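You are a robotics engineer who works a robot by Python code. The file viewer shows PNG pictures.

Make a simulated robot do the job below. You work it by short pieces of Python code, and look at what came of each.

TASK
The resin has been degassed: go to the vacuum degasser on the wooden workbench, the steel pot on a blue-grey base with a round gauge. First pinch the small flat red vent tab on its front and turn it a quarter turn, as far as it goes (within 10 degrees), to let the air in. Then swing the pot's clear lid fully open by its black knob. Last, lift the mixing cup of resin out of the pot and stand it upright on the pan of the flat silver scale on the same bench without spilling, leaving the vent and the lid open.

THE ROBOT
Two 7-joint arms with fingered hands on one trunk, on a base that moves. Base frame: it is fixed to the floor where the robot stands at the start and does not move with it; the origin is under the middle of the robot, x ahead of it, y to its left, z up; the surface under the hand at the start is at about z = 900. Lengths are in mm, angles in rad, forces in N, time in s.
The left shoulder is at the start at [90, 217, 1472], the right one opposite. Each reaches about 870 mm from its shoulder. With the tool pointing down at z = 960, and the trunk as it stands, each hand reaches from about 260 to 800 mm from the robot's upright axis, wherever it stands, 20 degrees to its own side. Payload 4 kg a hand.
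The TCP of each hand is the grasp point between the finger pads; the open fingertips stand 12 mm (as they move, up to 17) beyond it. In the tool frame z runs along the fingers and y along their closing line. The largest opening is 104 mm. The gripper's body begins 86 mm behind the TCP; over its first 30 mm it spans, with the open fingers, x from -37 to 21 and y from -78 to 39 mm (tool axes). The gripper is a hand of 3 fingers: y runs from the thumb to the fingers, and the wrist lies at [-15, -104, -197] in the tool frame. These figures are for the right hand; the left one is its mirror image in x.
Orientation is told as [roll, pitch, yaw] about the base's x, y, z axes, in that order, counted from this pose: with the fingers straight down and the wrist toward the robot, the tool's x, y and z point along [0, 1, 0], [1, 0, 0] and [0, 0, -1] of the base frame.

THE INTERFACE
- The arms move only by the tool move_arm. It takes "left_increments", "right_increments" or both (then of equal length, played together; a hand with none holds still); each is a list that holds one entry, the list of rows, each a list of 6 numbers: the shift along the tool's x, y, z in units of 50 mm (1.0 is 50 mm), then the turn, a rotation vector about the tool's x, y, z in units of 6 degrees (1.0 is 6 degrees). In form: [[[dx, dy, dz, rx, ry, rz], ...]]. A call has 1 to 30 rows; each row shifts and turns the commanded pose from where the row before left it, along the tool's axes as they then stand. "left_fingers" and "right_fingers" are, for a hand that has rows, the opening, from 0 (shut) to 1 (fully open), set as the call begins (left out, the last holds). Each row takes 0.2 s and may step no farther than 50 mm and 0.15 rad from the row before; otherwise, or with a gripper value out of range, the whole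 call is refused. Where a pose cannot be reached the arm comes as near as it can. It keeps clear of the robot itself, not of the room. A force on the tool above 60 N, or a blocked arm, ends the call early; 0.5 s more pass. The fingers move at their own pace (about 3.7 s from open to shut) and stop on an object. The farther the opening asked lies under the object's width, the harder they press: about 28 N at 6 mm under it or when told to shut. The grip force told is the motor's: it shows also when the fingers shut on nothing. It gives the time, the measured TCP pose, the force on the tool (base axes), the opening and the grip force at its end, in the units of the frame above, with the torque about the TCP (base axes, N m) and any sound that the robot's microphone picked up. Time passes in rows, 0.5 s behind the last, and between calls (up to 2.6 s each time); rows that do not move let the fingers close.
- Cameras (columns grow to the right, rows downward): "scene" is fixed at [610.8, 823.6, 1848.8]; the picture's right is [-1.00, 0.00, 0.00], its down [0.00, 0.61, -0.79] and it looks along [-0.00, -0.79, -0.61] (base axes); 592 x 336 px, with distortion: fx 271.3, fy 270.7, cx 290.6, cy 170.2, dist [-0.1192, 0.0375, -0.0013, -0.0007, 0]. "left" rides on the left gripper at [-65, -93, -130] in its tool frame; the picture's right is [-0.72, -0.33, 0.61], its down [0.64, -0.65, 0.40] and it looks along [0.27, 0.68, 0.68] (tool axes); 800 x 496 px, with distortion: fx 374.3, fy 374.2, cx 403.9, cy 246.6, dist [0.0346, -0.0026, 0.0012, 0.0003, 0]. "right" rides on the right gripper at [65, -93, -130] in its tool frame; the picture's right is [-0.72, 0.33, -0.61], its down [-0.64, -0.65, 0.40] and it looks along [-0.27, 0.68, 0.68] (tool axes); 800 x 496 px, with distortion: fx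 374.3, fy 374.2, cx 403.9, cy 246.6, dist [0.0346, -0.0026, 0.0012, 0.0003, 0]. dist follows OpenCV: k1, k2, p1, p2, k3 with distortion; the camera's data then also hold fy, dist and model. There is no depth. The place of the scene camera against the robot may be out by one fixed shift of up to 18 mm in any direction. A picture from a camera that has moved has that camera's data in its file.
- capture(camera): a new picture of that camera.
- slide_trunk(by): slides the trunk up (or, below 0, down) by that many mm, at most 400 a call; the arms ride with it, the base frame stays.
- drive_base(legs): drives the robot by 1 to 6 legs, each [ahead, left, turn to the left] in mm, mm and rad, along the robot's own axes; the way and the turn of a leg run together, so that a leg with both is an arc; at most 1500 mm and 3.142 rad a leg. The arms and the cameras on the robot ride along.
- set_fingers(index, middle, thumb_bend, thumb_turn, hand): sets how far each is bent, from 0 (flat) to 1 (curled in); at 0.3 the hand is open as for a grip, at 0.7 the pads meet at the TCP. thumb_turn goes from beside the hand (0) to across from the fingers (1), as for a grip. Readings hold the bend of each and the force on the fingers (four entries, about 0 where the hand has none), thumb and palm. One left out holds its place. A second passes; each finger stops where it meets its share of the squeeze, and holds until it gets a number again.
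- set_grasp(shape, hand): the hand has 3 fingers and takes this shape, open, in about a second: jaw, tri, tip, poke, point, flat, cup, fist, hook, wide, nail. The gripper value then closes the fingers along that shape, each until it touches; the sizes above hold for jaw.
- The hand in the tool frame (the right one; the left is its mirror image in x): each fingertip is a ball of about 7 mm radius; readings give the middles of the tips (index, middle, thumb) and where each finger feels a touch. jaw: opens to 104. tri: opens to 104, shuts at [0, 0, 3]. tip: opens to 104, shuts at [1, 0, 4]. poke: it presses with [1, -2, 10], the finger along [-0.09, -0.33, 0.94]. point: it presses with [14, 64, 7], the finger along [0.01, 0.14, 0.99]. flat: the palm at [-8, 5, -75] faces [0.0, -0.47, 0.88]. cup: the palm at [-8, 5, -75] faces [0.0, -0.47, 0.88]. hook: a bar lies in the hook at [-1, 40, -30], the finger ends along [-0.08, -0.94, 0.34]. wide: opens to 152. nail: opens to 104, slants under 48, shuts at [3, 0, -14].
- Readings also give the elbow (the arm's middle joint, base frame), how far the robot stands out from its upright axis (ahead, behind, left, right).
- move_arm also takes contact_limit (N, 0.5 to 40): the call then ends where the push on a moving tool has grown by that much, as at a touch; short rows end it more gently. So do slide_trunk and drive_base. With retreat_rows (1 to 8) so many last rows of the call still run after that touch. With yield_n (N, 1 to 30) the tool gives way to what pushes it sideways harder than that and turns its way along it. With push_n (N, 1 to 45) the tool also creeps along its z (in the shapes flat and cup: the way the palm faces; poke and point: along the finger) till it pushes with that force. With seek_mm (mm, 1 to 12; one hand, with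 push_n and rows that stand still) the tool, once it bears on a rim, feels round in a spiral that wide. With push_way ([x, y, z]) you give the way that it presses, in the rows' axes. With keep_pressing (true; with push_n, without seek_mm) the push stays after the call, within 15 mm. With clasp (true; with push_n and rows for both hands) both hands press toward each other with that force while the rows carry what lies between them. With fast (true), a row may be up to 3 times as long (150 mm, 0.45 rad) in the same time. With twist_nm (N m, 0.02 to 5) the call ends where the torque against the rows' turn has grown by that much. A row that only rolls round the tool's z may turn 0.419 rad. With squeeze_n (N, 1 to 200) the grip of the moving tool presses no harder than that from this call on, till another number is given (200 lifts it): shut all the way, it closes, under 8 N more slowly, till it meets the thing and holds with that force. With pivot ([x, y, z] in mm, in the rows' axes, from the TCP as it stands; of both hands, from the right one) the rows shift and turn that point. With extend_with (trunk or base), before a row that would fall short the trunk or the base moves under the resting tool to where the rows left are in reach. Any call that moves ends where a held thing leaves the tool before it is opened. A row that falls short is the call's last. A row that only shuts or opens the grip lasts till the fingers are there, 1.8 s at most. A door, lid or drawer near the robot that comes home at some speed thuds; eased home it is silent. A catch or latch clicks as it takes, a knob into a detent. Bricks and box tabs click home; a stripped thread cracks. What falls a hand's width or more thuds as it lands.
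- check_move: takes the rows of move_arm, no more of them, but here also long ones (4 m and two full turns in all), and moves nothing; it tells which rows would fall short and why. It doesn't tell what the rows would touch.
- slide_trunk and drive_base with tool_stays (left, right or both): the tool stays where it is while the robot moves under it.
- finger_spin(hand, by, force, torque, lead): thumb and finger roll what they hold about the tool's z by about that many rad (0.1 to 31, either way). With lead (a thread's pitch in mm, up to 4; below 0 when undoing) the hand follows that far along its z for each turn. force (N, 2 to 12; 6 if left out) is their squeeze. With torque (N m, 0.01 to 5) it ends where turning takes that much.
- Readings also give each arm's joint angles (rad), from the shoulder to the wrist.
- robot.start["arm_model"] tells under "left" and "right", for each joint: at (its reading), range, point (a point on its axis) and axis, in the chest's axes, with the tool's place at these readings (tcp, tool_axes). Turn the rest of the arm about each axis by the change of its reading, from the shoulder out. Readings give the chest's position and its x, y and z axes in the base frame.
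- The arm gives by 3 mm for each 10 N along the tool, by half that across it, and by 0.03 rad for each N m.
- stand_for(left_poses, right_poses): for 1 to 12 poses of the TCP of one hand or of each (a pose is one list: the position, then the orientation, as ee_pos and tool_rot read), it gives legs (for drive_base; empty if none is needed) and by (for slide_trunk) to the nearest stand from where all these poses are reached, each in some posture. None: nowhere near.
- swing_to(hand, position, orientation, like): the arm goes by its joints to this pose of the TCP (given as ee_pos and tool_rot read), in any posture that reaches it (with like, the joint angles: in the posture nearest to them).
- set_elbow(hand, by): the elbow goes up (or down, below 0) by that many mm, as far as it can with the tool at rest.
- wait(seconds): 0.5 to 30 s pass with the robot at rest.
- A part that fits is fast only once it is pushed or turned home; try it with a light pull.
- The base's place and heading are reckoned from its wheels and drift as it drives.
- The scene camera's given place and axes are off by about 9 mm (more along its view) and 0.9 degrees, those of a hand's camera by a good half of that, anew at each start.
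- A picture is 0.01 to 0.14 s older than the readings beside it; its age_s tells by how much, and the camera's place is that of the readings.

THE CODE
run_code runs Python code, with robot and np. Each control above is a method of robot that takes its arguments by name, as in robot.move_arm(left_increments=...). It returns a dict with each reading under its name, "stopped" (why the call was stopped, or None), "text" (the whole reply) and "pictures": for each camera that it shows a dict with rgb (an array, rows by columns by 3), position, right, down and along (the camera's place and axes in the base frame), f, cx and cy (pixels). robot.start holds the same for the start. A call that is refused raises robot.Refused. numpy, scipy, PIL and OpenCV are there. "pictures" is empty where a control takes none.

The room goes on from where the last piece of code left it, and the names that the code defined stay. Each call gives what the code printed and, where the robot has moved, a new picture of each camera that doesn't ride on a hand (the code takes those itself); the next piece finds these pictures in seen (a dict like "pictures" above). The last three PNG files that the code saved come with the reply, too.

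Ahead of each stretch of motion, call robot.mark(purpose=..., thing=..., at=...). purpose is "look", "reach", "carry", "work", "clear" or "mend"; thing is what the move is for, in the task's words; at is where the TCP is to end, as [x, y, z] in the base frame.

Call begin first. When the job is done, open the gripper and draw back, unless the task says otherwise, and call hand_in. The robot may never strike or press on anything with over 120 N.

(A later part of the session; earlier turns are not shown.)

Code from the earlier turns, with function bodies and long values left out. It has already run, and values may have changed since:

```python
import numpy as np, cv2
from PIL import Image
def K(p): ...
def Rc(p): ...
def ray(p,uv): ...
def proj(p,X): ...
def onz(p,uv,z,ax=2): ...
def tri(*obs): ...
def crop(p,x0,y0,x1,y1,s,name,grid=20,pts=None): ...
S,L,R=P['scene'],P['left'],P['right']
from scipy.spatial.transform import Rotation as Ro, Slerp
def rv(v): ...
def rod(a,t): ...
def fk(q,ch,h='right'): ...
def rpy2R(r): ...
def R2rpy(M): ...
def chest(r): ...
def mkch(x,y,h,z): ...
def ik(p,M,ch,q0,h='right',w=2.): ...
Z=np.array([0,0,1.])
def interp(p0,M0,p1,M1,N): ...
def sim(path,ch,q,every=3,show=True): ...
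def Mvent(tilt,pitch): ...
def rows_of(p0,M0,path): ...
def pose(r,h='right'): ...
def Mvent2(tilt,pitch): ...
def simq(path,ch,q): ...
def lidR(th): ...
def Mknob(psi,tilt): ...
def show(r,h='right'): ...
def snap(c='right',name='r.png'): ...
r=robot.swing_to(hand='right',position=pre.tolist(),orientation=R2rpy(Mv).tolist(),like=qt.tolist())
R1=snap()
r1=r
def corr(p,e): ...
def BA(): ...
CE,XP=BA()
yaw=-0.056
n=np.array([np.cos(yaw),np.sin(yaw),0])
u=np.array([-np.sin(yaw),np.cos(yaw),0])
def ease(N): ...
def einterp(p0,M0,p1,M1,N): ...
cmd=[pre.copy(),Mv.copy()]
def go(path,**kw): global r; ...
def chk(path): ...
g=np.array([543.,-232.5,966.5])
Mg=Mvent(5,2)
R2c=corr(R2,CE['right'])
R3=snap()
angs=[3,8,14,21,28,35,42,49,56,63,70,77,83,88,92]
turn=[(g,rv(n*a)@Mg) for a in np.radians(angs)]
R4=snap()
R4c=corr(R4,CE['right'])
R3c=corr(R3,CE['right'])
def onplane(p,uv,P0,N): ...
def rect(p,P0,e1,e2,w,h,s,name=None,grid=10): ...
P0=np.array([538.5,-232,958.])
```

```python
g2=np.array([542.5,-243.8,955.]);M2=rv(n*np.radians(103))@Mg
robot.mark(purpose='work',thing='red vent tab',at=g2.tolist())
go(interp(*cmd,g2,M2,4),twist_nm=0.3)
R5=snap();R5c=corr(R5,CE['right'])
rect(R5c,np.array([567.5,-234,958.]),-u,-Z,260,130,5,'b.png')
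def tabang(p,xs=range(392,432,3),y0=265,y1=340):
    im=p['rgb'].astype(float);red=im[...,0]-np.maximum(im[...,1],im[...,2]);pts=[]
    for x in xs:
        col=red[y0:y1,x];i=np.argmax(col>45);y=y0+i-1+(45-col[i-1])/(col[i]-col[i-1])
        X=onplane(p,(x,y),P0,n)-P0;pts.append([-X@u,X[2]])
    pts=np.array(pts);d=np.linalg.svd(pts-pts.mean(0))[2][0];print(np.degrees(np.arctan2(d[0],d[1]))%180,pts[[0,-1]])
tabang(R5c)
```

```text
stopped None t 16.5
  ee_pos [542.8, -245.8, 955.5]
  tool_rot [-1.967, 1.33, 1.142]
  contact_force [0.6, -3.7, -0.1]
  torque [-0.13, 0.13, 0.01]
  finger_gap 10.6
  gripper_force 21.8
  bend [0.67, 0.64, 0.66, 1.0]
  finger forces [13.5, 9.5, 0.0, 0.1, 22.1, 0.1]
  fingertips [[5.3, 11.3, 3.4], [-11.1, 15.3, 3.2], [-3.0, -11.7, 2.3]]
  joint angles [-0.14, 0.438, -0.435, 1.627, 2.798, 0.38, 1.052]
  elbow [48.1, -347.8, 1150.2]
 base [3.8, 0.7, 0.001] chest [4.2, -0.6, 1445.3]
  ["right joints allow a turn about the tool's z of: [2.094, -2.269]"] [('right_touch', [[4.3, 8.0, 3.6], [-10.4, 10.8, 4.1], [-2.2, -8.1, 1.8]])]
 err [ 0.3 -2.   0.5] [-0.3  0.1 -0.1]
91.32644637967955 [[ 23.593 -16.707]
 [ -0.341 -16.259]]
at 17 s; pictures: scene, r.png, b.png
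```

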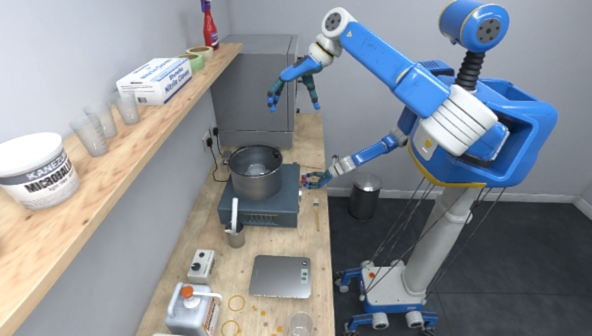

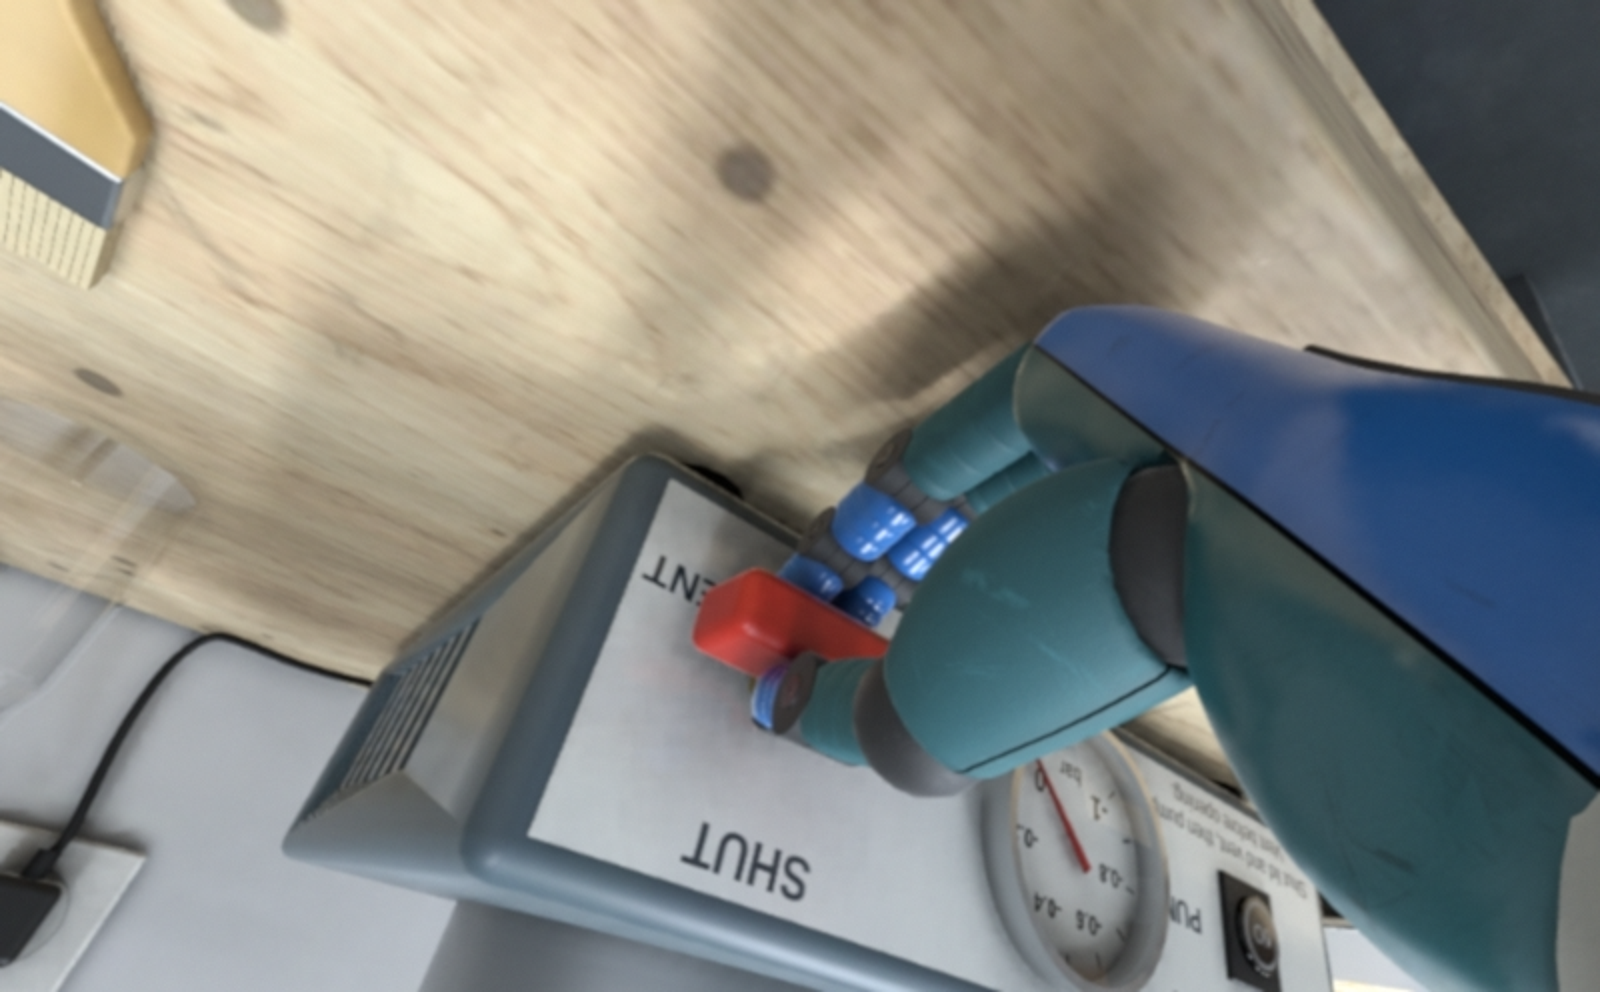

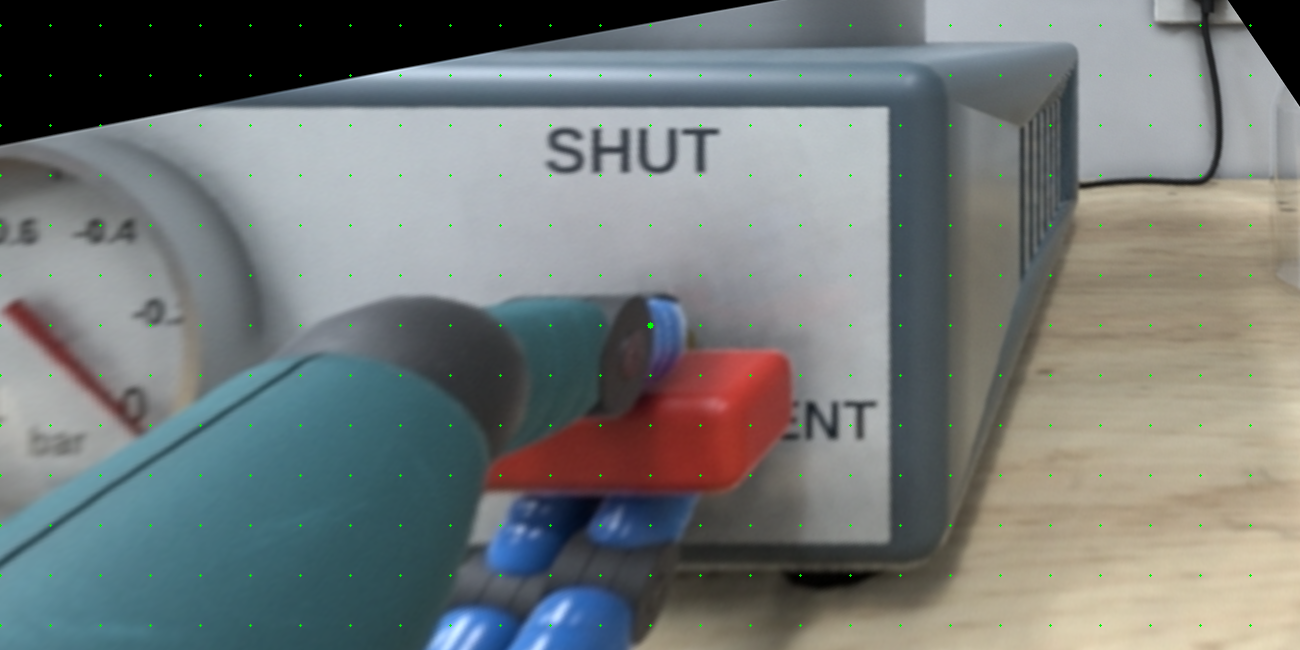

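```python
R1c=corr(R1,CE['right']);Rcc=corr(R,CE['right']);Sc=corr(S,CE['scene']);Lc=corr(L,CE['left'])
for nm,uv in (('white1',(722,150)),('white2',(638,485)),('leg',(790,180))):
    print(nm,[onz(R1c,uv,z).round() for z in (800,600,300,0)])
print('dark',[onz(R5c,(762,138),z).round() for z in (800,600,300,0)])
print('edge R5',[onz(R5c,uv,900).round() for uv in ((655,0),(783,192))])
print('edge R',[onz(Rcc,uv,900).round() for uv in ((0,437),(103,495))])
print('edge R2',[onz(R2c,uv,900).round() for uv in ((710,0),(780,190))])
print('edge S',[onz(Sc,uv,900).round() for uv in ((322,122),(327.3,200),(334.5,335))])
print('wall S',[onz(Sc,uv,900).round() for uv in ((220,148),(190,215),(150,305))],'R5',[onz(R5c,uv,900).round() for uv in ((0,283),(180,341))])
for uv,z in [((334,278),40),((342,334),40),((436,334),40),((380,325.5),200),((415,324),200),((367,260),250),((397,260),250)]: print('base',uv,onz(Sc,uv,z).round())
# finger geometry in the tool frame
def tool_cam(p,rr):
    pp,MM=rr;q=dict(p);q['position']=MM.T@(p['position']-pp)
    for k in('right','down','along'): q[k]=MM.T@p[k]
    return q
TC=tool_cam(R1c,pose(r1))
print('PIP open',onz(TC,(463,214),9,0),'gap37',onz(TC,(457,222),9,0),'shut',onz(TC,(450,236),9,0))
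print('DIP open',onz(TC,(435,228),7,0),'gap37',onz(TC,(426,254),7,0),'shut',onz(TC,(416,271),7,0))
print('thumb IP open',onz(TC,(377,432),0,0),'gap37',onz(TC,(395,387),0,0),'MCP',onz(TC,(450,385),0,0),onz(TC,(455,385),0,0))
crop(R1c,0,180,120,290,9,'a.png',10)
```

```text
white1 [array([ 417., -594.,  800.]), array([ 479., -878.,  600.]), array([  572., -1305.,   300.]), array([  664., -1732.,     0.])]
white2 [array([ 448., -273.,  800.]), array([ 532., -328.,  600.]), array([ 658., -410.,  300.]), array([ 784., -492.,    0.])]
leg [array([ 374., -529.,  800.]), array([ 405., -767.,  600.]), array([  451., -1124.,   300.]), array([  497., -1481.,     0.])]
dark [array([ 430., -106.,  800.]), array([457.,  96., 600.]), array([498., 398., 300.]), array([539., 701.,   0.])]
edge R5 [array([ 415., -267.,  900.]), array([ 420., -179.,  900.])]
edge R [array([432., -91., 900.]), array([ 425., -249.,  900.])]
edge R2 [array([ 401., -584.,  900.]), array([ 417., -315.,  900.])]
edge S [array([ 388., -949.,  900.]), array([ 431., -141.,  900.]), array([466., 482., 900.])]
wall S [array([1056., -605.,  900.]), array([1078.,  -37.,  900.]), array([1101.,  396.,  900.])] R5 [array([1056., -525.,  900.]), array([1031., -315.,  900.])]
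base (334, 278) [ 302. -218.   40.]
base (342, 334) [293. 171.  40.]
base (436, 334) [-300.  192.   40.]
base (380, 325.5) [ 94. 187. 200.]
base (415, 324) [-115.  186.  200.]
base (367, 260) [  99. -228.  250.]
base (397, 260) [-107. -222.  250.]
PIP open [  9.     45.936 -33.708] gap37 [  9.     41.666 -31.176] shut [  9.     32.272 -29.868]
DIP open [ 7.    55.958 -7.858] gap37 [  7.     33.451 -10.585] shut [ 7.    22.841 -8.076]
thumb IP open [  0.    -50.375 -15.922] gap37 [  0.    -34.461 -16.461] MCP [  0.    -38.804 -46.247] [  0.    -39.183 -48.465]
at 17 s; pictures: a.png
```

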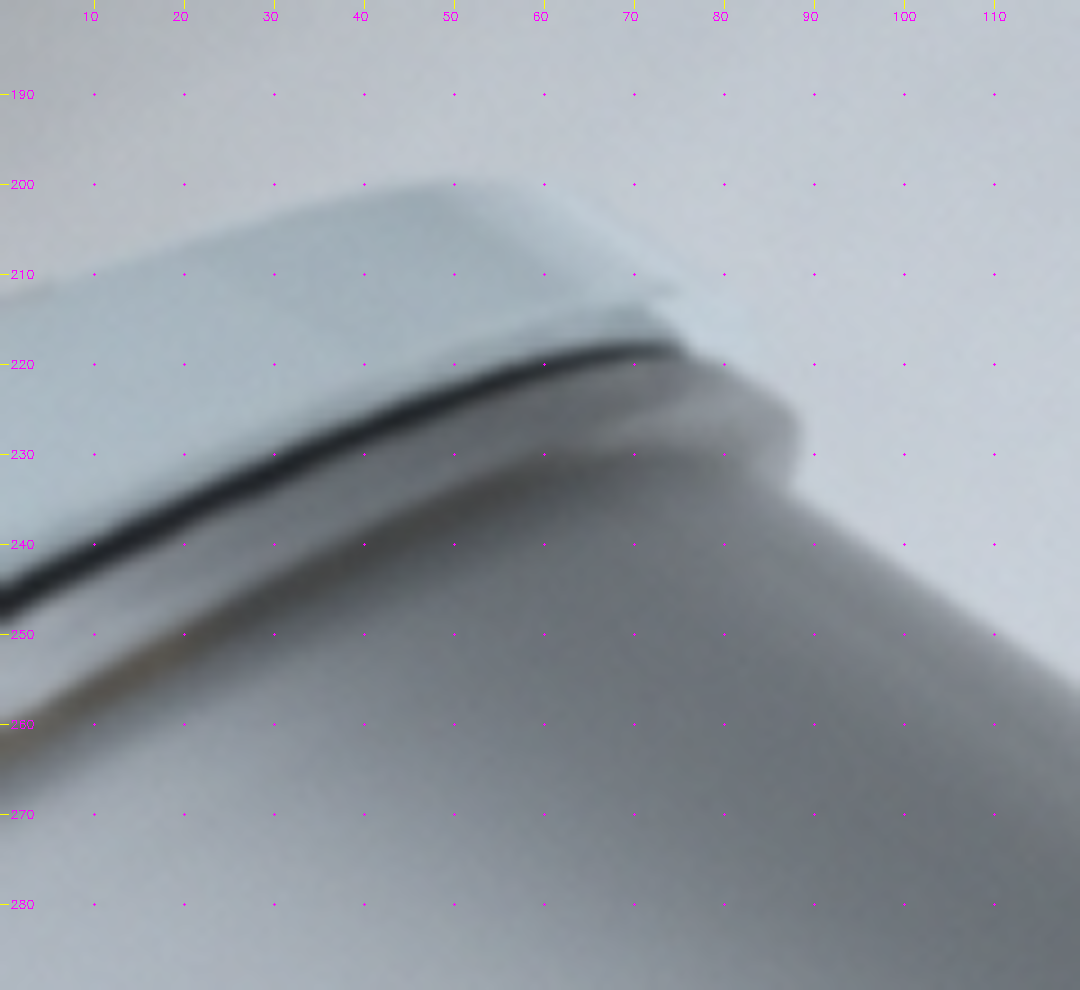

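```python
H=np.array([893,-140.5,1163.5]);k0=np.array([673.5,-128.2,1188.])
pc=np.array([759.,-133.5])
def Mknob(psi,tilt):
    M=np.array([-Z,-n,u]).T
    return rv(-n*np.radians(tilt))@rv(-Z*np.radians(psi))@M
back=np.array([470,-247,985.]);Mb=rv(n*np.radians(85))@Mg
qn=np.array(r['right_joint angles']);ch=mkch(2.7,-.4,0,1444.7)
qb,_=sim(interp(*cmd,back,Mb,5),ch,qn,5)
A=np.array([640,-170,1300.]);MA=Mknob(33,18)
HP=np.array([[6,45,4],[-11,45,4],[0,-45,3],[9,45,-33],[-15,45,-33],[0,-39,-48],[-5,20,-80],[-10,-50,-110],[65,-93,-130],[-15,-104,-197.]])
HR=np.array([9,9,9,11,11,14,25,30,25,50.])
def clear(t,M):
    X=t+HP@M.T
    dp=np.hypot(np.maximum(np.linalg.norm(X[:,:2]-pc,axis=1)-130,0),np.maximum(X[:,2]-1195,0))-HR
    db=np.hypot(np.maximum(535-X[:,0],0),np.maximum(X[:,2]-1010,0))-HR
    return dp.min().round(),db.min().round()
def arc(leg,N,s0=(3.8,.7,.001)):
    x,y,h=s0;out=[]
    for i in range(N*10):
        hm=h+leg[2]/N/20;x+=(leg[0]*np.cos(hm)-leg[1]*np.sin(hm))/N/10;y+=(leg[0]*np.sin(hm)+leg[1]*np.cos(hm))/N/10;h+=leg[2]/N/10
        if i%10==9: out.append((x,y,h))
    return out
def legto(x,y,h,s0=(3.8,.7,.001)):
    t=h-s0[2];d=rv([0,0,-(s0[2]+t/2)])@[x-s0[0],y-s0[1],0]*(t/2)/np.sin(t/2);return [d[0],d[1],t]
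leg=legto(142,-350,np.pi/2+yaw);print('leg',leg)
for seed in ([1.1,0.75,-1.08,1.0,-0.3,0.98,-0.03],[1.5,0.8,-1.3,1.0,0.4,0.9,-0.6],[0.8,0.3,-0.3,1.0,-1.0,1.0,0.3]):
    qA,e=ik(A,MA,ch,np.array(seed),w=.5);print('qA',qA,e)
    for s in np.linspace(0,1,9):
        t,M,pts=fk(qb+(qA-qb)*s,ch);print('   %.2f'%s,t.round(),clear(t,M),'wr',pts[5].round(),'el',pts[3].round())
    q=qA
    for i,(x,y,h) in enumerate(arc(leg,20)):
        c2=mkch(x,y,h,1444.7);q,e=ik(A,MA,c2,q)
        cr=np.array([x,y,0])+rv([0,0,h])@[304,-242,0]
        if i%4==3: print('   base',round(x),round(y),round(h,2),'gap',round((np.array([420,-230,0])-cr)@n),q.round(2),round(e,1),fk(q,c2)[2][3].round())
    Mk=Mknob(25,10)
    sim(interp(A,MA,k0,Mk,4)+[(H+lidR(t)@(k0-H),lidR(t)@Mk) for t in range(5,111,5)],c2,q,4)
```

```text
4 [ 470. -247.  985.] [-0.1   0.76 -0.83  1.89  2.47  0.85  1.42] e0.0 el [  59. -430. 1199.] wr [ 265. -220. 1071.]
leg [np.float64(-155.08739463243157), np.float64(-385.4711421151565), 1.5137963267948966]
qA [ 1.092  1.134 -1.142  1.284 -0.321  1.202 -0.009] 0.0016335977658355754
   0.00 [ 470. -247.  985.] (np.float64(162.0), np.float64(48.0)) wr [ 265. -220. 1071.] el [  59. -430. 1199.]
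   0.12 [ 537. -247. 1069.] (np.float64(98.0), np.float64(1.0)) wr [ 314. -236. 1077.] el [ 105. -441. 1210.]
   0.25 [ 577. -226. 1155.] (np.float64(50.0), np.float64(79.0)) wr [ 364. -253. 1092.] el [ 148. -448. 1228.]
   0.38 [ 593. -191. 1226.] (np.float64(35.0), np.float64(110.0)) wr [ 415. -272. 1116.] el [ 188. -454. 1252.]
   0.50 [ 593. -155. 1273.] (np.float64(59.0), np.float64(107.0)) wr [ 465. -291. 1151.] el [ 223. -458. 1281.]
   0.62 [ 590. -128. 1296.] (np.float64(59.0), np.float64(137.0)) wr [ 511. -312. 1195.] el [ 252. -460. 1314.]
   0.75 [ 594. -119. 1301.] (np.float64(61.0), np.float64(172.0)) wr [ 552. -332. 1250.] el [ 275. -461. 1351.]
   0.88 [ 610. -132. 1298.] (np.float64(76.0), np.float64(196.0)) wr [ 585. -354. 1313.] el [ 292. -460. 1389.]
   1.00 [ 640. -170. 1300.] (np.float64(85.0), np.float64(253.0)) wr [ 609. -375. 1383.] el [ 302. -459. 1429.]
   base -15 -80 0.3 gap 73 [ 0.87  1.49 -1.07  1.57 -0.16  0.98 -0.07] 0.0 [ 331. -518. 1461.]
   base -9 -162 0.61 gap 44 [ 0.61  1.88 -1.08  1.83  0.26  0.81 -0.39] 0.0 [ 379. -541. 1534.]
   base 21 -239 0.91 gap 26 [ 0.61  2.23 -1.4   2.09  0.74  0.81 -0.83] 0.0 [ 434. -519. 1611.]
   base 73 -304 1.21 gap 20 [ 0.43  2.5  -1.64  2.31  1.08  0.99 -1.2 ] 0.1 [ 491. -456. 1671.]
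   base 142 -350 1.51 gap 29 [-0.2   2.53 -1.71  2.5   1.33  1.53 -1.55] 0.3 [ 579. -283. 1689.]
3 [ 674. -128. 1188.] [-0.06  2.03 -1.61  2.11  1.33  1.47 -1.63] e0.0 el [ 669. -315. 1562.] wr [ 673. -345. 1242.]
7 [ 695. -129. 1262.] [ 0.03  2.24 -1.7   2.09  1.25  1.59 -1.08] e0.0 el [ 639. -318. 1620.] wr [ 712. -347. 1308.]
11 [ 741. -132. 1324.] [ 0.25  2.33 -1.83  1.92  1.2   1.67 -0.47] e0.0 el [ 620. -343. 1641.] wr [ 771. -351. 1357.]
15 [ 804. -136. 1366.] [ 0.5   2.3  -1.96  1.62  1.23  1.72  0.13] e0.0 el [ 629. -363. 1622.] wr [ 844. -355. 1383.]
19 [ 879. -140. 1384.] [ 0.6   2.09 -2.12  1.21  1.43  1.84  0.7 ] e0.1 el [ 662. -340. 1571.] wr [ 921. -359. 1383.]
23 [ 955. -144. 1376.] [-0.19  1.68 -1.42  0.52  1.75  1.83  1.39] e0.1 el [ 689. -331. 1453.] wr [ 994. -363. 1355.]
25 [ 991. -146. 1362.] [-0.14  1.49 -1.39  0.19  1.75  1.7   1.69] e17.6 el [ 685. -333. 1392.] wr [1000. -366. 1337.]
qA [ 1.286  1.172 -1.48   1.288 -0.081  1.172 -0.162] 0.002605299799343835
   0.00 [ 470. -247.  985.] (np.float64(162.0), np.float64(48.0)) wr [ 265. -220. 1071.] el [  59. -430. 1199.]
   0.12 [ 535. -234. 1061.] (np.float64(93.0), np.float64(2.0)) wr [ 312. -230. 1075.] el [ 111. -441. 1211.]
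   0.25 [ 575. -204. 1137.] (np.float64(38.0), np.float64(66.0)) wr [ 361. -243. 1088.] el [ 160. -448. 1232.]
   0.38 [ 594. -168. 1201.] (np.float64(6.0), np.float64(109.0)) wr [ 411. -259. 1110.] el [ 204. -453. 1261.]
   0.50 [ 598. -135. 1246.] (np.float64(46.0), np.float64(102.0)) wr [ 461. -279. 1143.] el [ 241. -456. 1296.]
   0.62 [ 598. -113. 1271.] (np.float64(38.0), np.float64(130.0)) wr [ 509. -301. 1187.] el [ 271. -457. 1336.]
   0.75 [ 602. -110. 1282.] (np.float64(41.0), np.float64(163.0)) wr [ 551. -324. 1243.] el [ 292. -457. 1379.]
   0.88 [ 616. -129. 1288.] (np.float64(66.0), np.float64(191.0)) wr [ 585. -349. 1309.] el [ 305. -456. 1424.]
   1.00 [ 640. -170. 1300.] (np.float64(85.0), np.float64(253.0)) wr [ 609. -375. 1383.] el [ 309. -454. 1469.]
   base -15 -80 0.3 gap 73 [ 1.12  1.53 -1.42  1.57  0.01  0.97 -0.2 ] 0.0 [ 338. -510. 1491.]
   base -9 -162 0.61 gap 44 [ 0.93  1.89 -1.41  1.84  0.27  0.81 -0.41] 0.0 [ 380. -539. 1538.]
   base 21 -239 0.91 gap 26 [ 0.83  2.23 -1.59  2.09  0.64  0.77 -0.76] 0.0 [ 429. -533. 1598.]
   base 73 -304 1.21 gap 20 [ 0.47  2.5  -1.67  2.31  1.05  0.97 -1.18] 0.1 [ 489. -462. 1668.]
   base 142 -350 1.51 gap 29 [-0.2   2.53 -1.71  2.5   1.33  1.53 -1.55] 0.3 [ 579. -283. 1689.]
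3 [ 674. -128. 1188.] [-0.06  2.03 -1.61  2.11  1.33  1.47 -1.63] e0.0 el [ 669. -315. 1562.] wr [ 673. -345. 1242.]
7 [ 695. -129. 1262.] [ 0.03  2.24 -1.7   2.09  1.25  1.59 -1.08] e0.0 el [ 639. -318. 1620.] wr [ 712. -347. 1308.]
11 [ 741. -132. 1324.] [ 0.25  2.33 -1.83  1.92  1.2   1.67 -0.47] e0.0 el [ 620. -343. 1641.] wr [ 771. -351. 1357.]
15 [ 804. -136. 1366.] [ 0.5   2.3  -1.96  1.62  1.23  1.72  0.13] e0.0 el [ 629. -363. 1622.] wr [ 844. -355. 1383.]
19 [ 879. -140. 1384.] [ 0.6   2.09 -2.12  1.21  1.43  1.84  0.7 ] e0.1 el [ 662. -340. 1571.] wr [ 921. -359. 1383.]
23 [ 955. -144. 1376.] [-0.19  1.68 -1.42  0.52  1.75  1.83  1.39] e0.1 el [ 689. -331. 1453.] wr [ 994. -363. 1355.]
25 [ 991. -146. 1362.] [-0.14  1.49 -1.39  0.19  1.75  1.7   1.69] e17.6 el [ 685. -333. 1392.] wr [1000. -366. 1337.]
qA [ 0.844  0.973 -0.633  1.273 -0.721  1.328  0.22 ] 0.007109245558180662
   0.00 [ 470. -247.  985.] (np.float64(162.0), np.float64(48.0)) wr [ 265. -220. 1071.] el [  59. -430. 1199.]
   0.12 [ 540. -265. 1085.] (np.float64(104.0), np.float64(11.0)) wr [ 318. -241. 1080.] el [  97. -437. 1206.]
   0.25 [ 577. -254. 1187.] (np.float64(70.0), np.float64(104.0)) wr [ 371. -261. 1099.] el [ 133. -442. 1217.]
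   0.38 [ 584. -222. 1270.] (np.float64(87.0), np.float64(112.0)) wr [ 423. -282. 1127.] el [ 168. -445. 1233.]
   0.50 [ 576. -182. 1321.] (np.float64(102.0), np.float64(116.0)) wr [ 472. -302. 1164.] el [ 200. -448. 1252.]
   0.62 [ 568. -146. 1339.] (np.float64(104.0), np.float64(150.0)) wr [ 517. -321. 1209.] el [ 229. -449. 1275.]
   0.75 [ 574. -128. 1331.] (np.float64(95.0), np.float64(186.0)) wr [ 555. -340. 1261.] el [ 255. -449. 1301.]
   0.88 [ 598. -134. 1312.] (np.float64(91.0), np.float64(205.0)) wr [ 586. -358. 1320.] el [ 278. -448. 1329.]
   1.00 [ 640. -170. 1300.] (np.float64(85.0), np.float64(253.0)) wr [ 609. -375. 1383.] el [ 296. -446. 1359.]
   base -15 -80 0.3 gap 73 [ 0.5   1.3  -0.47  1.55 -0.58  1.07  0.22] 0.0 [ 320. -517. 1383.]
   base -9 -162 0.61 gap 44 [-0.21  1.53  0.04  1.79 -0.36  0.82  0.11] 0.0 [ 358. -571. 1432.]
   base 21 -239 0.91 gap 26 [-0.7   1.1   0.68  2.04 -0.84  0.83  0.51] 0.0 [ 382. -601. 1354.]
   base 73 -304 1.21 gap 20 [-0.64  0.48  1.05  2.29 -1.29  1.19  0.85] 0.0 [ 386. -547. 1227.]
   base 142 -350 1.51 gap 29 [-0.65  0.04  1.41  2.5  -1.31  1.38  0.88] 0.2 [ 383. -497. 1190.]
3 [ 674. -128. 1188.] [-0.56  0.03  1.14  2.1  -1.29  1.36  0.4 ] e0.0 el [ 383. -464. 1168.] wr [ 673. -345. 1242.]
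7 [ 695. -129. 1262.] [-0.55  0.22  1.24  2.09 -1.13  1.36  0.89] e0.0 el [ 443. -471. 1182.] wr [ 712. -347. 1308.]
11 [ 741. -132. 1324.] [-0.51  0.44  1.33  1.92 -1.    1.36  1.3 ] e0.0 el [ 511. -461. 1205.] wr [ 771. -351. 1357.]
15 [ 804. -136. 1366.] [-0.48  0.66  1.36  1.63 -0.89  1.36  1.58] e0.0 el [ 571. -446. 1241.] wr [ 844. -355. 1383.]
19 [ 879. -140. 1384.] [-0.46  0.88  1.32  1.22 -0.77  1.4   1.75] e0.0 el [ 621. -423. 1288.] wr [ 921. -359. 1383.]
23 [ 955. -144. 1376.] [-0.34  1.2   1.14  0.51 -0.61  1.56  1.8 ] e0.1 el [ 672. -368. 1362.] wr [ 994. -363. 1355.]
25 [ 991. -146. 1362.] [-0.2   1.31  1.11  0.19 -0.69  1.61  1.85] e17.6 el [ 684. -334. 1391.] wr [ 999. -366. 1337.]
at 17 s; pictures: none, as the robot has not moved
```

```python
def bez(Pts,s):
    Pts=[np.array(p,float) for p in Pts]
    while len(Pts)>1: Pts=[a+(b-a)*s for a,b in zip(Pts,Pts[1:])]
    return Pts[0]
back=np.array([475,-250,1050.]);Mb=rv(n*np.radians(60))@Mg
sl=Slerp([0,1],Ro.from_matrix([cmd[1],Mb]))
path=[tuple(cmd)]*3+[(bez([g2,g2-60*n,back-[0,0,75],back],s),sl(max(0,(s-.15)/.85)).as_matrix()) for s in (0.05,.14,.26,.39,.52,.65,.78,.9,1)]
print(np.array([p for p,_ in path]).round());print(np.abs(np.array(rows_of(*cmd,path))).max(0))
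t=robot.check_move(right_increments=[rows_of(*cmd,path)])['text'];print(t)
if t.startswith('every'):
    robot.mark(purpose='clear',thing='red vent tab',at=back.tolist())
    go(path,right_fingers=0.28)
    R6=snap()
    qb=np.array(r['right_joint angles']);ch=chest(r)
    A=np.array([660,-160,1258.]);MA=Mknob(28,10)
    for seed in ([1.1,0.75,-1.08,1.0,-0.3,0.98,-0.03],[0.8,0.3,-0.3,1.0,-1.0,1.0,0.3],[0.6,0.2,0,1.0,-1.2,1.0,0.4]):
        qA,e=ik(A,MA,ch,np.array(seed),w=.5);print('qA',qA,e)
        for s in np.linspace(0,1,11):
            t,M,pts=fk(qb+(qA-qb)*s,ch);print('   %.2f'%s,t.round(),np.array(clear(t,M)),'wr',pts[5].round(),'el',pts[3].round())
```

```text
[[ 542. -244.  955.]
 [ 542. -244.  955.]
 [ 542. -244.  955.]
 [ 534. -243.  955.]
 [ 520. -243.  956.]
 [ 506. -243.  960.]
 [ 494. -244.  966.]
 [ 485. -246.  976.]
 [ 480. -247.  990.]
 [ 477. -249. 1008.]
 [ 475. -250. 1029.]
 [ 475. -250. 1050.]]
[0.181 0.392 0.286 0.038 0.095 1.091]
every row is in reach
right fingertips at the last pose, as now bent (base frame): [[480.0, -260.0, 1042.0], [480.0, -248.0, 1032.0], [476.0, -241.0, 1059.0]]
stopped None t 20.0
  ee_pos [474.2, -248.9, 1049.8]
  tool_rot [1.68, 1.046, -1.459]
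  contact_force [-0.5, 0.1, 0.1]
  torque [0.02, -0.01, 0.0]
  finger_gap 30.0
  gripper_force 0.0
  bend [0.59, 0.59, 0.58, 1.0]
  finger forces [0.1, 0.0, 0.1, 0.0, 0.0, 0.0]
  fingertips [[5.8, 22.2, 3.5], [-10.8, 22.1, 4.7], [-1.0, -22.7, 2.3]]
  joint angles [-0.257, 0.532, -0.583, 2.053, 2.421, 1.028, 0.691]
  elbow [9.5, -370.7, 1170.3]
 base [3.8, 0.6, 0.001] chest [2.5, 0.4, 1444.0]
  ["right joints allow a turn about the tool's z of: [0.524, -6.283]"] []
 err [-0.8  1.1 -0.2] [ 0.1  0.2 -0. ]
qA [ 1.091  0.918 -1.206  0.928 -0.199  1.43  -0.198] 0.012757393321945962
   0.00 [ 471. -248. 1053.] [163.  48.] wr [ 268. -187. 1124.] el [   8. -371. 1165.]
   0.10 [ 515. -250. 1091.] [124.  38.] wr [ 301. -187. 1110.] el [  52. -382. 1166.]
   0.20 [ 552. -241. 1138.] [89. 85.] wr [ 337. -191. 1100.] el [  96. -391. 1172.]
   0.30 [ 578. -220. 1187.] [ 59. 112.] wr [ 375. -200. 1095.] el [ 138. -399. 1184.]
   0.40 [ 594. -191. 1231.] [37. 97.] wr [ 416. -214. 1097.] el [ 179. -404. 1201.]
   0.50 [ 602. -158. 1263.] [32. 74.] wr [ 459. -233. 1108.] el [ 216. -408. 1224.]
   0.60 [ 604. -129. 1281.] [37. 72.] wr [ 503. -256. 1127.] el [ 250. -411. 1251.]
   0.70 [ 608. -109. 1284.] [41. 98.] wr [ 546. -282. 1158.] el [ 280. -412. 1282.]
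   0.80 [ 617. -104. 1276.] [ 39. 118.] wr [ 586. -312. 1199.] el [ 304. -413. 1316.]
   0.90 [ 635. -121. 1265.] [ 35. 141.] wr [ 621. -344. 1250.] el [ 324. -412. 1353.]
   1.00 [ 660. -160. 1258.] [ 44. 187.] wr [ 647. -377. 1312.] el [ 338. -411. 1391.]
qA [ 0.95   0.84  -0.835  0.922 -0.505  1.482 -0.058] 0.015882847354848212
   0.00 [ 471. -248. 1053.] [163.  48.] wr [ 268. -187. 1124.] el [   8. -371. 1165.]
   0.10 [ 516. -267. 1100.] [128.  47.] wr [ 305. -195. 1111.] el [  48. -380. 1165.]
   0.20 [ 551. -269. 1157.] [ 97. 101.] wr [ 343. -205. 1104.] el [  88. -388. 1170.]
   0.30 [ 575. -254. 1214.] [ 69. 126.] wr [ 385. -218. 1103.] el [ 127. -395. 1179.]
   0.40 [ 588. -227. 1264.] [60. 96.] wr [ 427. -235. 1108.] el [ 165. -400. 1193.]
   0.50 [ 592. -191. 1299.] [66. 80.] wr [ 471. -254. 1122.] el [ 200. -404. 1211.]
   0.60 [ 594. -156. 1315.] [73. 86.] wr [ 513. -275. 1144.] el [ 233. -406. 1233.]
   0.70 [ 599. -129. 1313.] [ 63. 115.] wr [ 554. -298. 1174.] el [ 263. -407. 1259.]
   0.80 [ 610. -117. 1297.] [ 45. 133.] wr [ 591. -323. 1213.] el [ 290. -407. 1288.]
   0.90 [ 631. -127. 1276.] [ 36. 151.] wr [ 622. -350. 1259.] el [ 312. -406. 1320.]
   1.00 [ 660. -160. 1258.] [ 44. 187.] wr [ 647. -377. 1312.] el [ 330. -405. 1353.]
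qA [ 0.918  0.81  -0.735  0.921 -0.591  1.504 -0.022] 0.018869997048575348
   0.00 [ 471. -248. 1053.] [163.  48.] wr [ 268. -187. 1124.] el [   8. -371. 1165.]
   0.10 [ 516. -271. 1103.] [130.  50.] wr [ 306. -196. 1112.] el [  47. -380. 1165.]
   0.20 [ 551. -276. 1162.] [ 99. 105.] wr [ 345. -208. 1105.] el [  86. -387. 1169.]
   0.30 [ 573. -263. 1222.] [ 74. 126.] wr [ 387. -223. 1105.] el [ 125. -393. 1177.]
   0.40 [ 585. -236. 1274.] [69. 96.] wr [ 430. -240. 1112.] el [ 162. -398. 1190.]
   0.50 [ 589. -199. 1309.] [77. 82.] wr [ 474. -259. 1126.] el [ 197. -401. 1207.]
   0.60 [ 590. -163. 1324.] [81. 90.] wr [ 516. -280. 1149.] el [ 230. -403. 1228.]
   0.70 [ 595. -134. 1320.] [ 68. 119.] wr [ 556. -302. 1179.] el [ 260. -404. 1253.]
   0.80 [ 608. -120. 1303.] [ 44. 137.] wr [ 592. -326. 1217.] el [ 286. -404. 1280.]
   0.90 [ 630. -128. 1279.] [ 36. 154.] wr [ 623. -351. 1261.] el [ 309. -403. 1311.]
   1.00 [ 660. -160. 1258.] [ 44. 187.] wr [ 647. -377. 1312.] el [ 328. -401. 1343.]
at 20 s; pictures: scene, r.png
```

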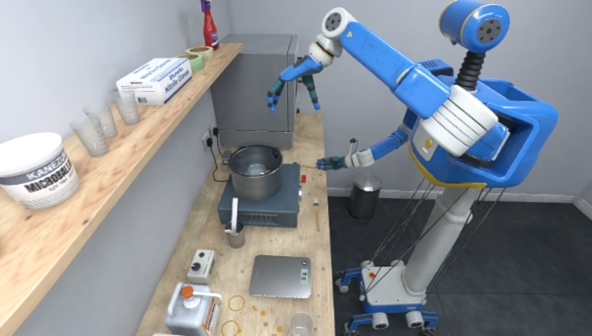

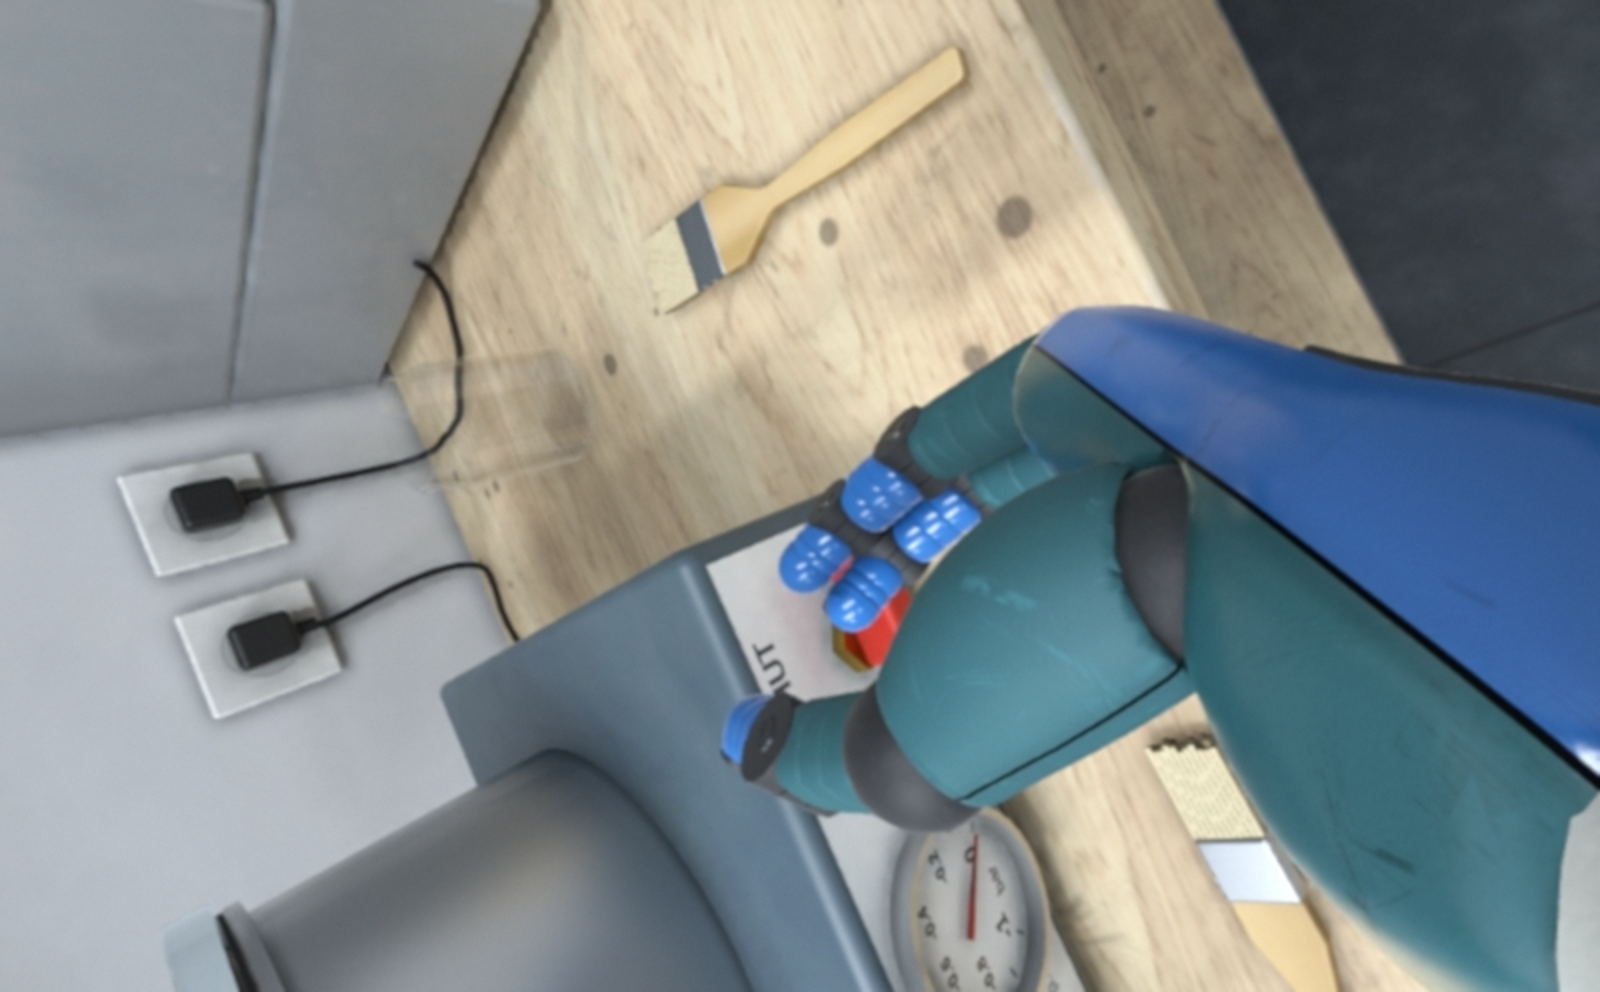

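```python
R6c=corr(R6,CE['right'])
for z in (150,200,250,300): print('lower shelf',[onz(R6c,uv,z).round() for uv in ((608,0),(703,182))])
print('edge',[onz(R6c,uv,900).round() for uv in ((508,0),(583,150))])
A=np.array([662,-158,1264.]);MA=Mknob(28,9)
qA,e=ik(A,MA,ch,np.array([0.6,0.2,0,1.0,-1.2,1.0,0.4]),w=.5);print(qA,e)
robot.mark(purpose='reach',thing="lid's black knob",at=A.tolist())
r=robot.swing_to(hand='right',position=A.tolist(),orientation=R2rpy(MA).tolist(),like=qA.tolist())
cmd[:]=[A.copy(),MA.copy()]
show(r);r7=r;R7=snap();R7c=corr(R7,CE['right'])
L7=snap('left','l.png')
```

```text
lower shelf [array([ 475., -622.,  150.]), array([ 497., -184.,  150.])]
lower shelf [array([ 468., -604.,  200.]), array([ 489., -188.,  200.])]
lower shelf [array([ 461., -586.,  250.]), array([ 481., -192.,  250.])]
lower shelf [array([ 454., -568.,  300.]), array([ 473., -196.,  300.])]
edge [array([ 414., -398.,  900.]), array([ 420., -290.,  900.])]
[ 0.925  0.805 -0.732  0.912 -0.578  1.508 -0.022] 0.018907513700393085
stopped None t 24.9
  ee_pos [662.5, -158.3, 1264.2]
  tool_rot [-1.43, 0.07, 2.607]
  contact_force [-1.0, -0.3, 0.5]
  torque [0.02, -0.02, -0.03]
  finger_gap 30.2
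  gripper_force 0.1
  bend [0.59, 0.59, 0.58, 1.0]
  finger forces [0.0, 0.0, 0.0, 0.0, 0.1, 0.1]
  fingertips [[5.8, 22.2, 3.5], [-10.8, 22.1, 4.7], [-0.8, -23.0, 2.7]]
  joint angles [0.911, 0.819, -0.724, 0.951, -0.579, 1.494, -0.007]
  elbow [327.7, -405.0, 1342.3]
 base [3.8, 0.6, 0.001] chest [4.4, -0.1, 1444.7]
  [] []
at 25 s; pictures: scene, r.png, l.png
```

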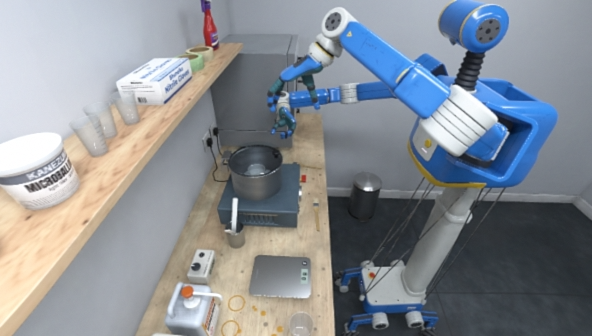

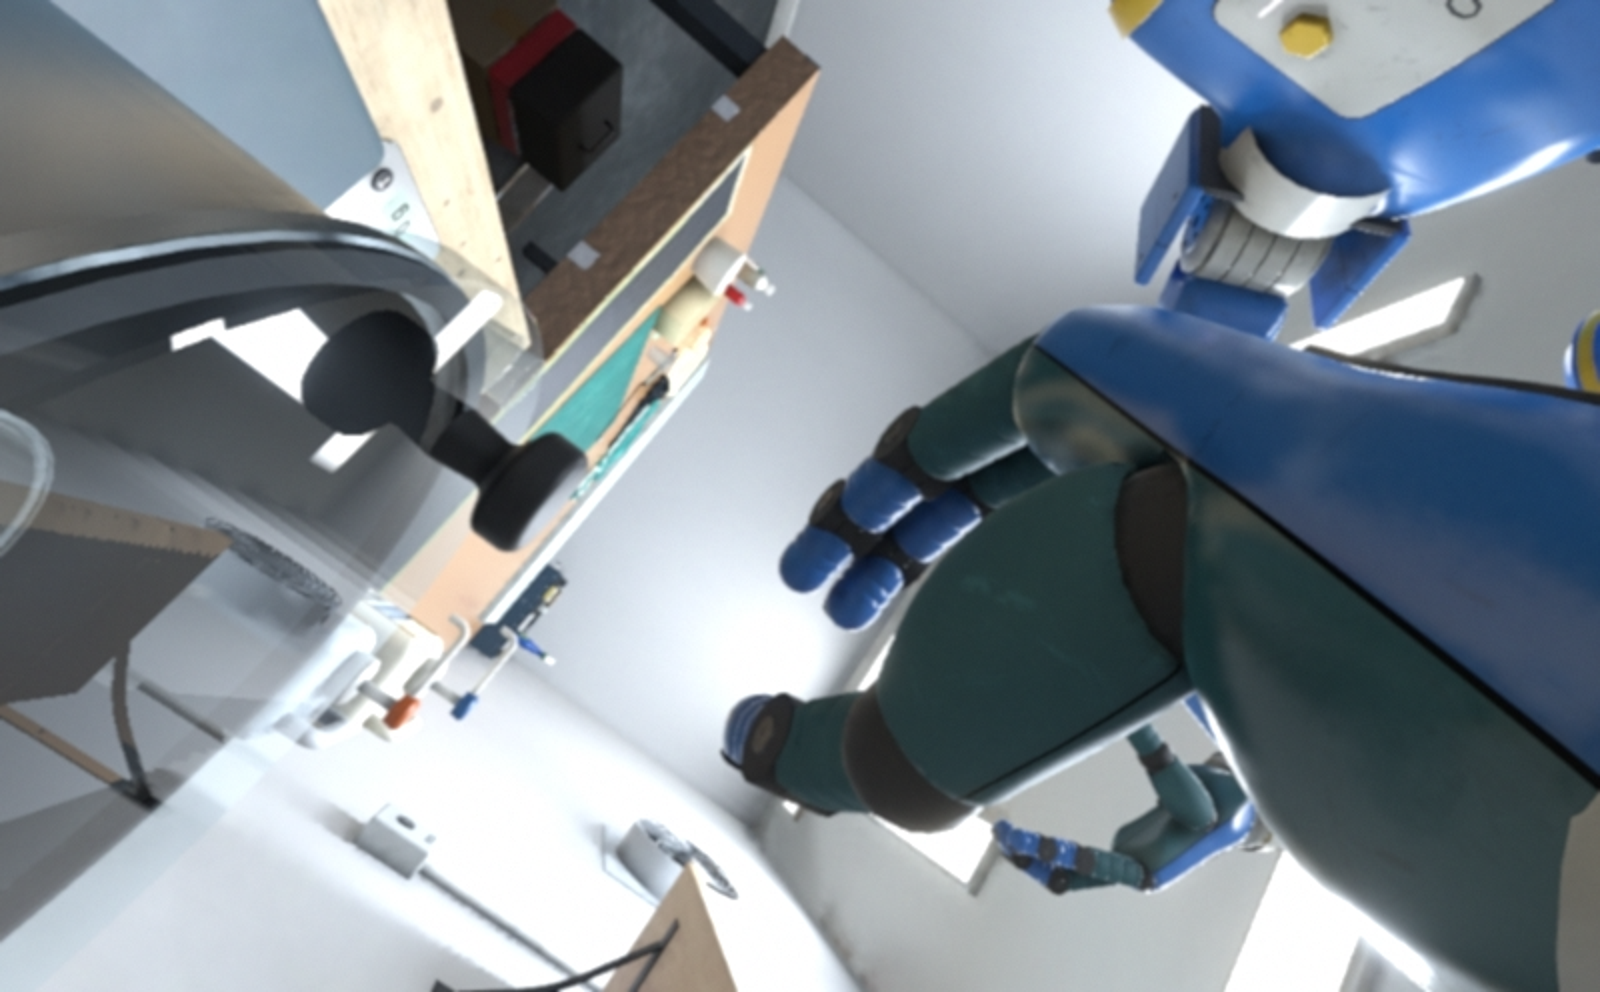

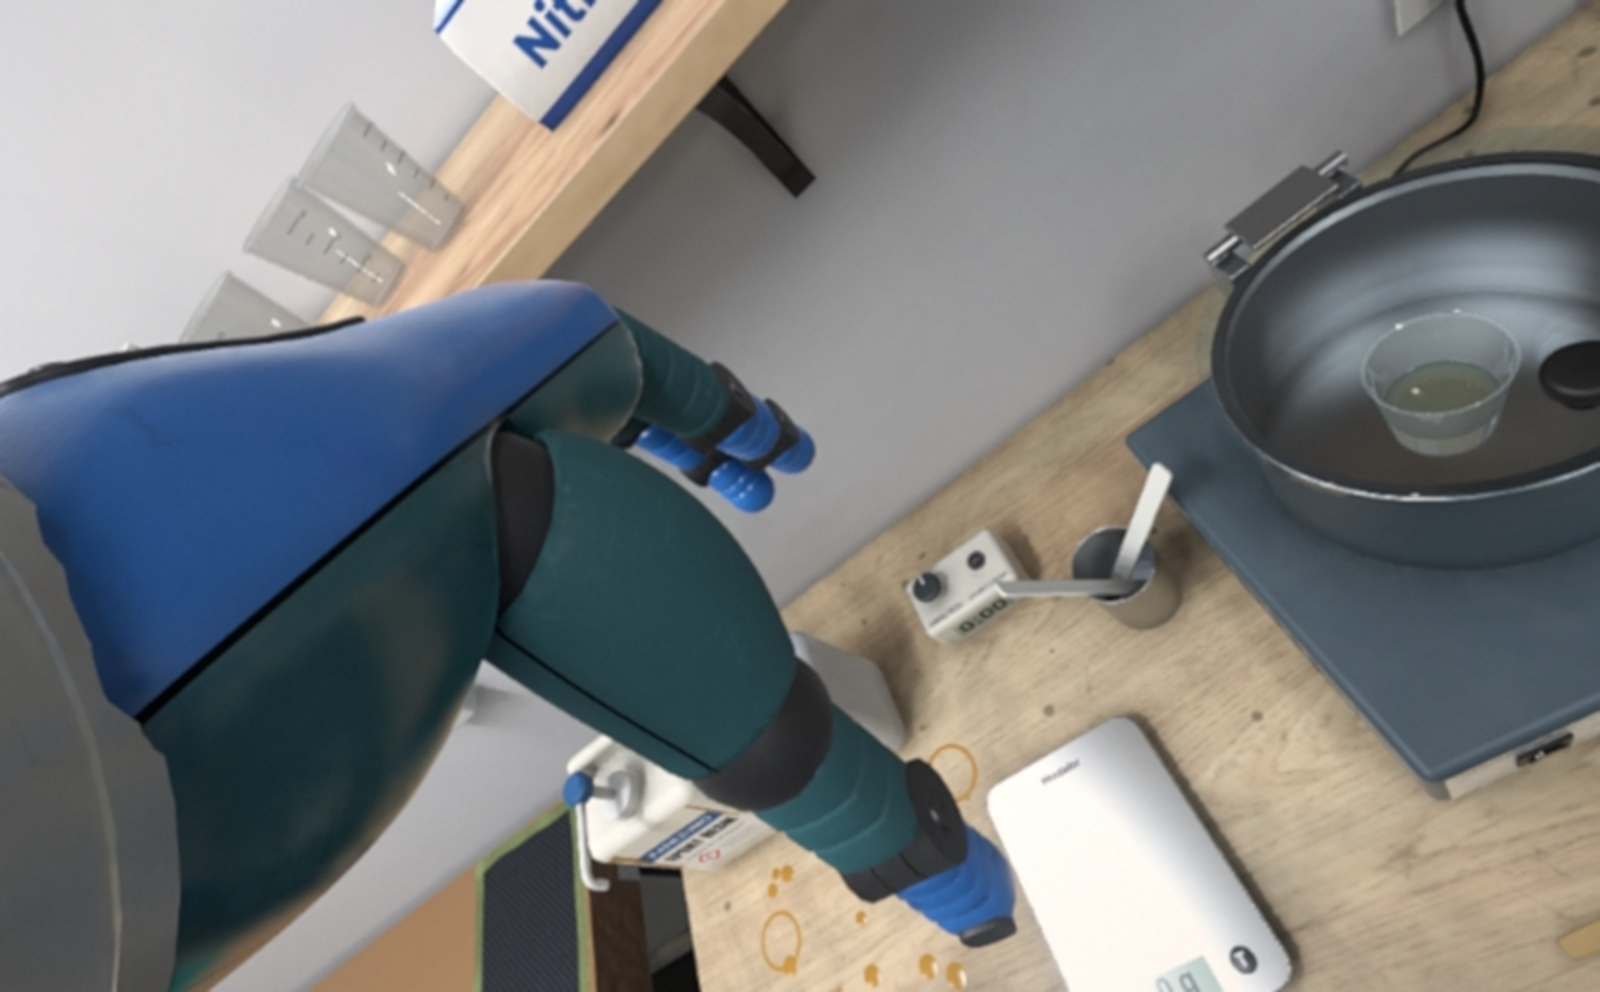

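```python
print('far table',onz(R7c,(410,35),900))
o=R7c['position'];print(o)
d=k0-o;d[2]=0;d/=np.linalg.norm(d);e1=np.cross(d,Z)
rect(R7c,np.array([673.5,-128.2,1180.]),e1,-Z,120,90,10,'a.png',5)
def circ(c,rad,N=60,e1=np.array([1,0,0.]),e2=np.array([0,1,0.])): 
    a=np.linspace(0,2*np.pi,N,endpoint=False);return np.array(c)+rad*(np.outer(np.cos(a),e1)+np.outer(np.sin(a),e2))
crop(R7c,0,60,320,400,4,'b.png',20)
crop(Lc,590,60,700,160,10,'c.png',10,pts=[XP['hL'],XP['hR']])
```

```text
far table [-293.941  960.72   900.   ]
[ 673.575 -327.895 1222.234]
at 25 s; pictures: a.png, b.png, c.png
```

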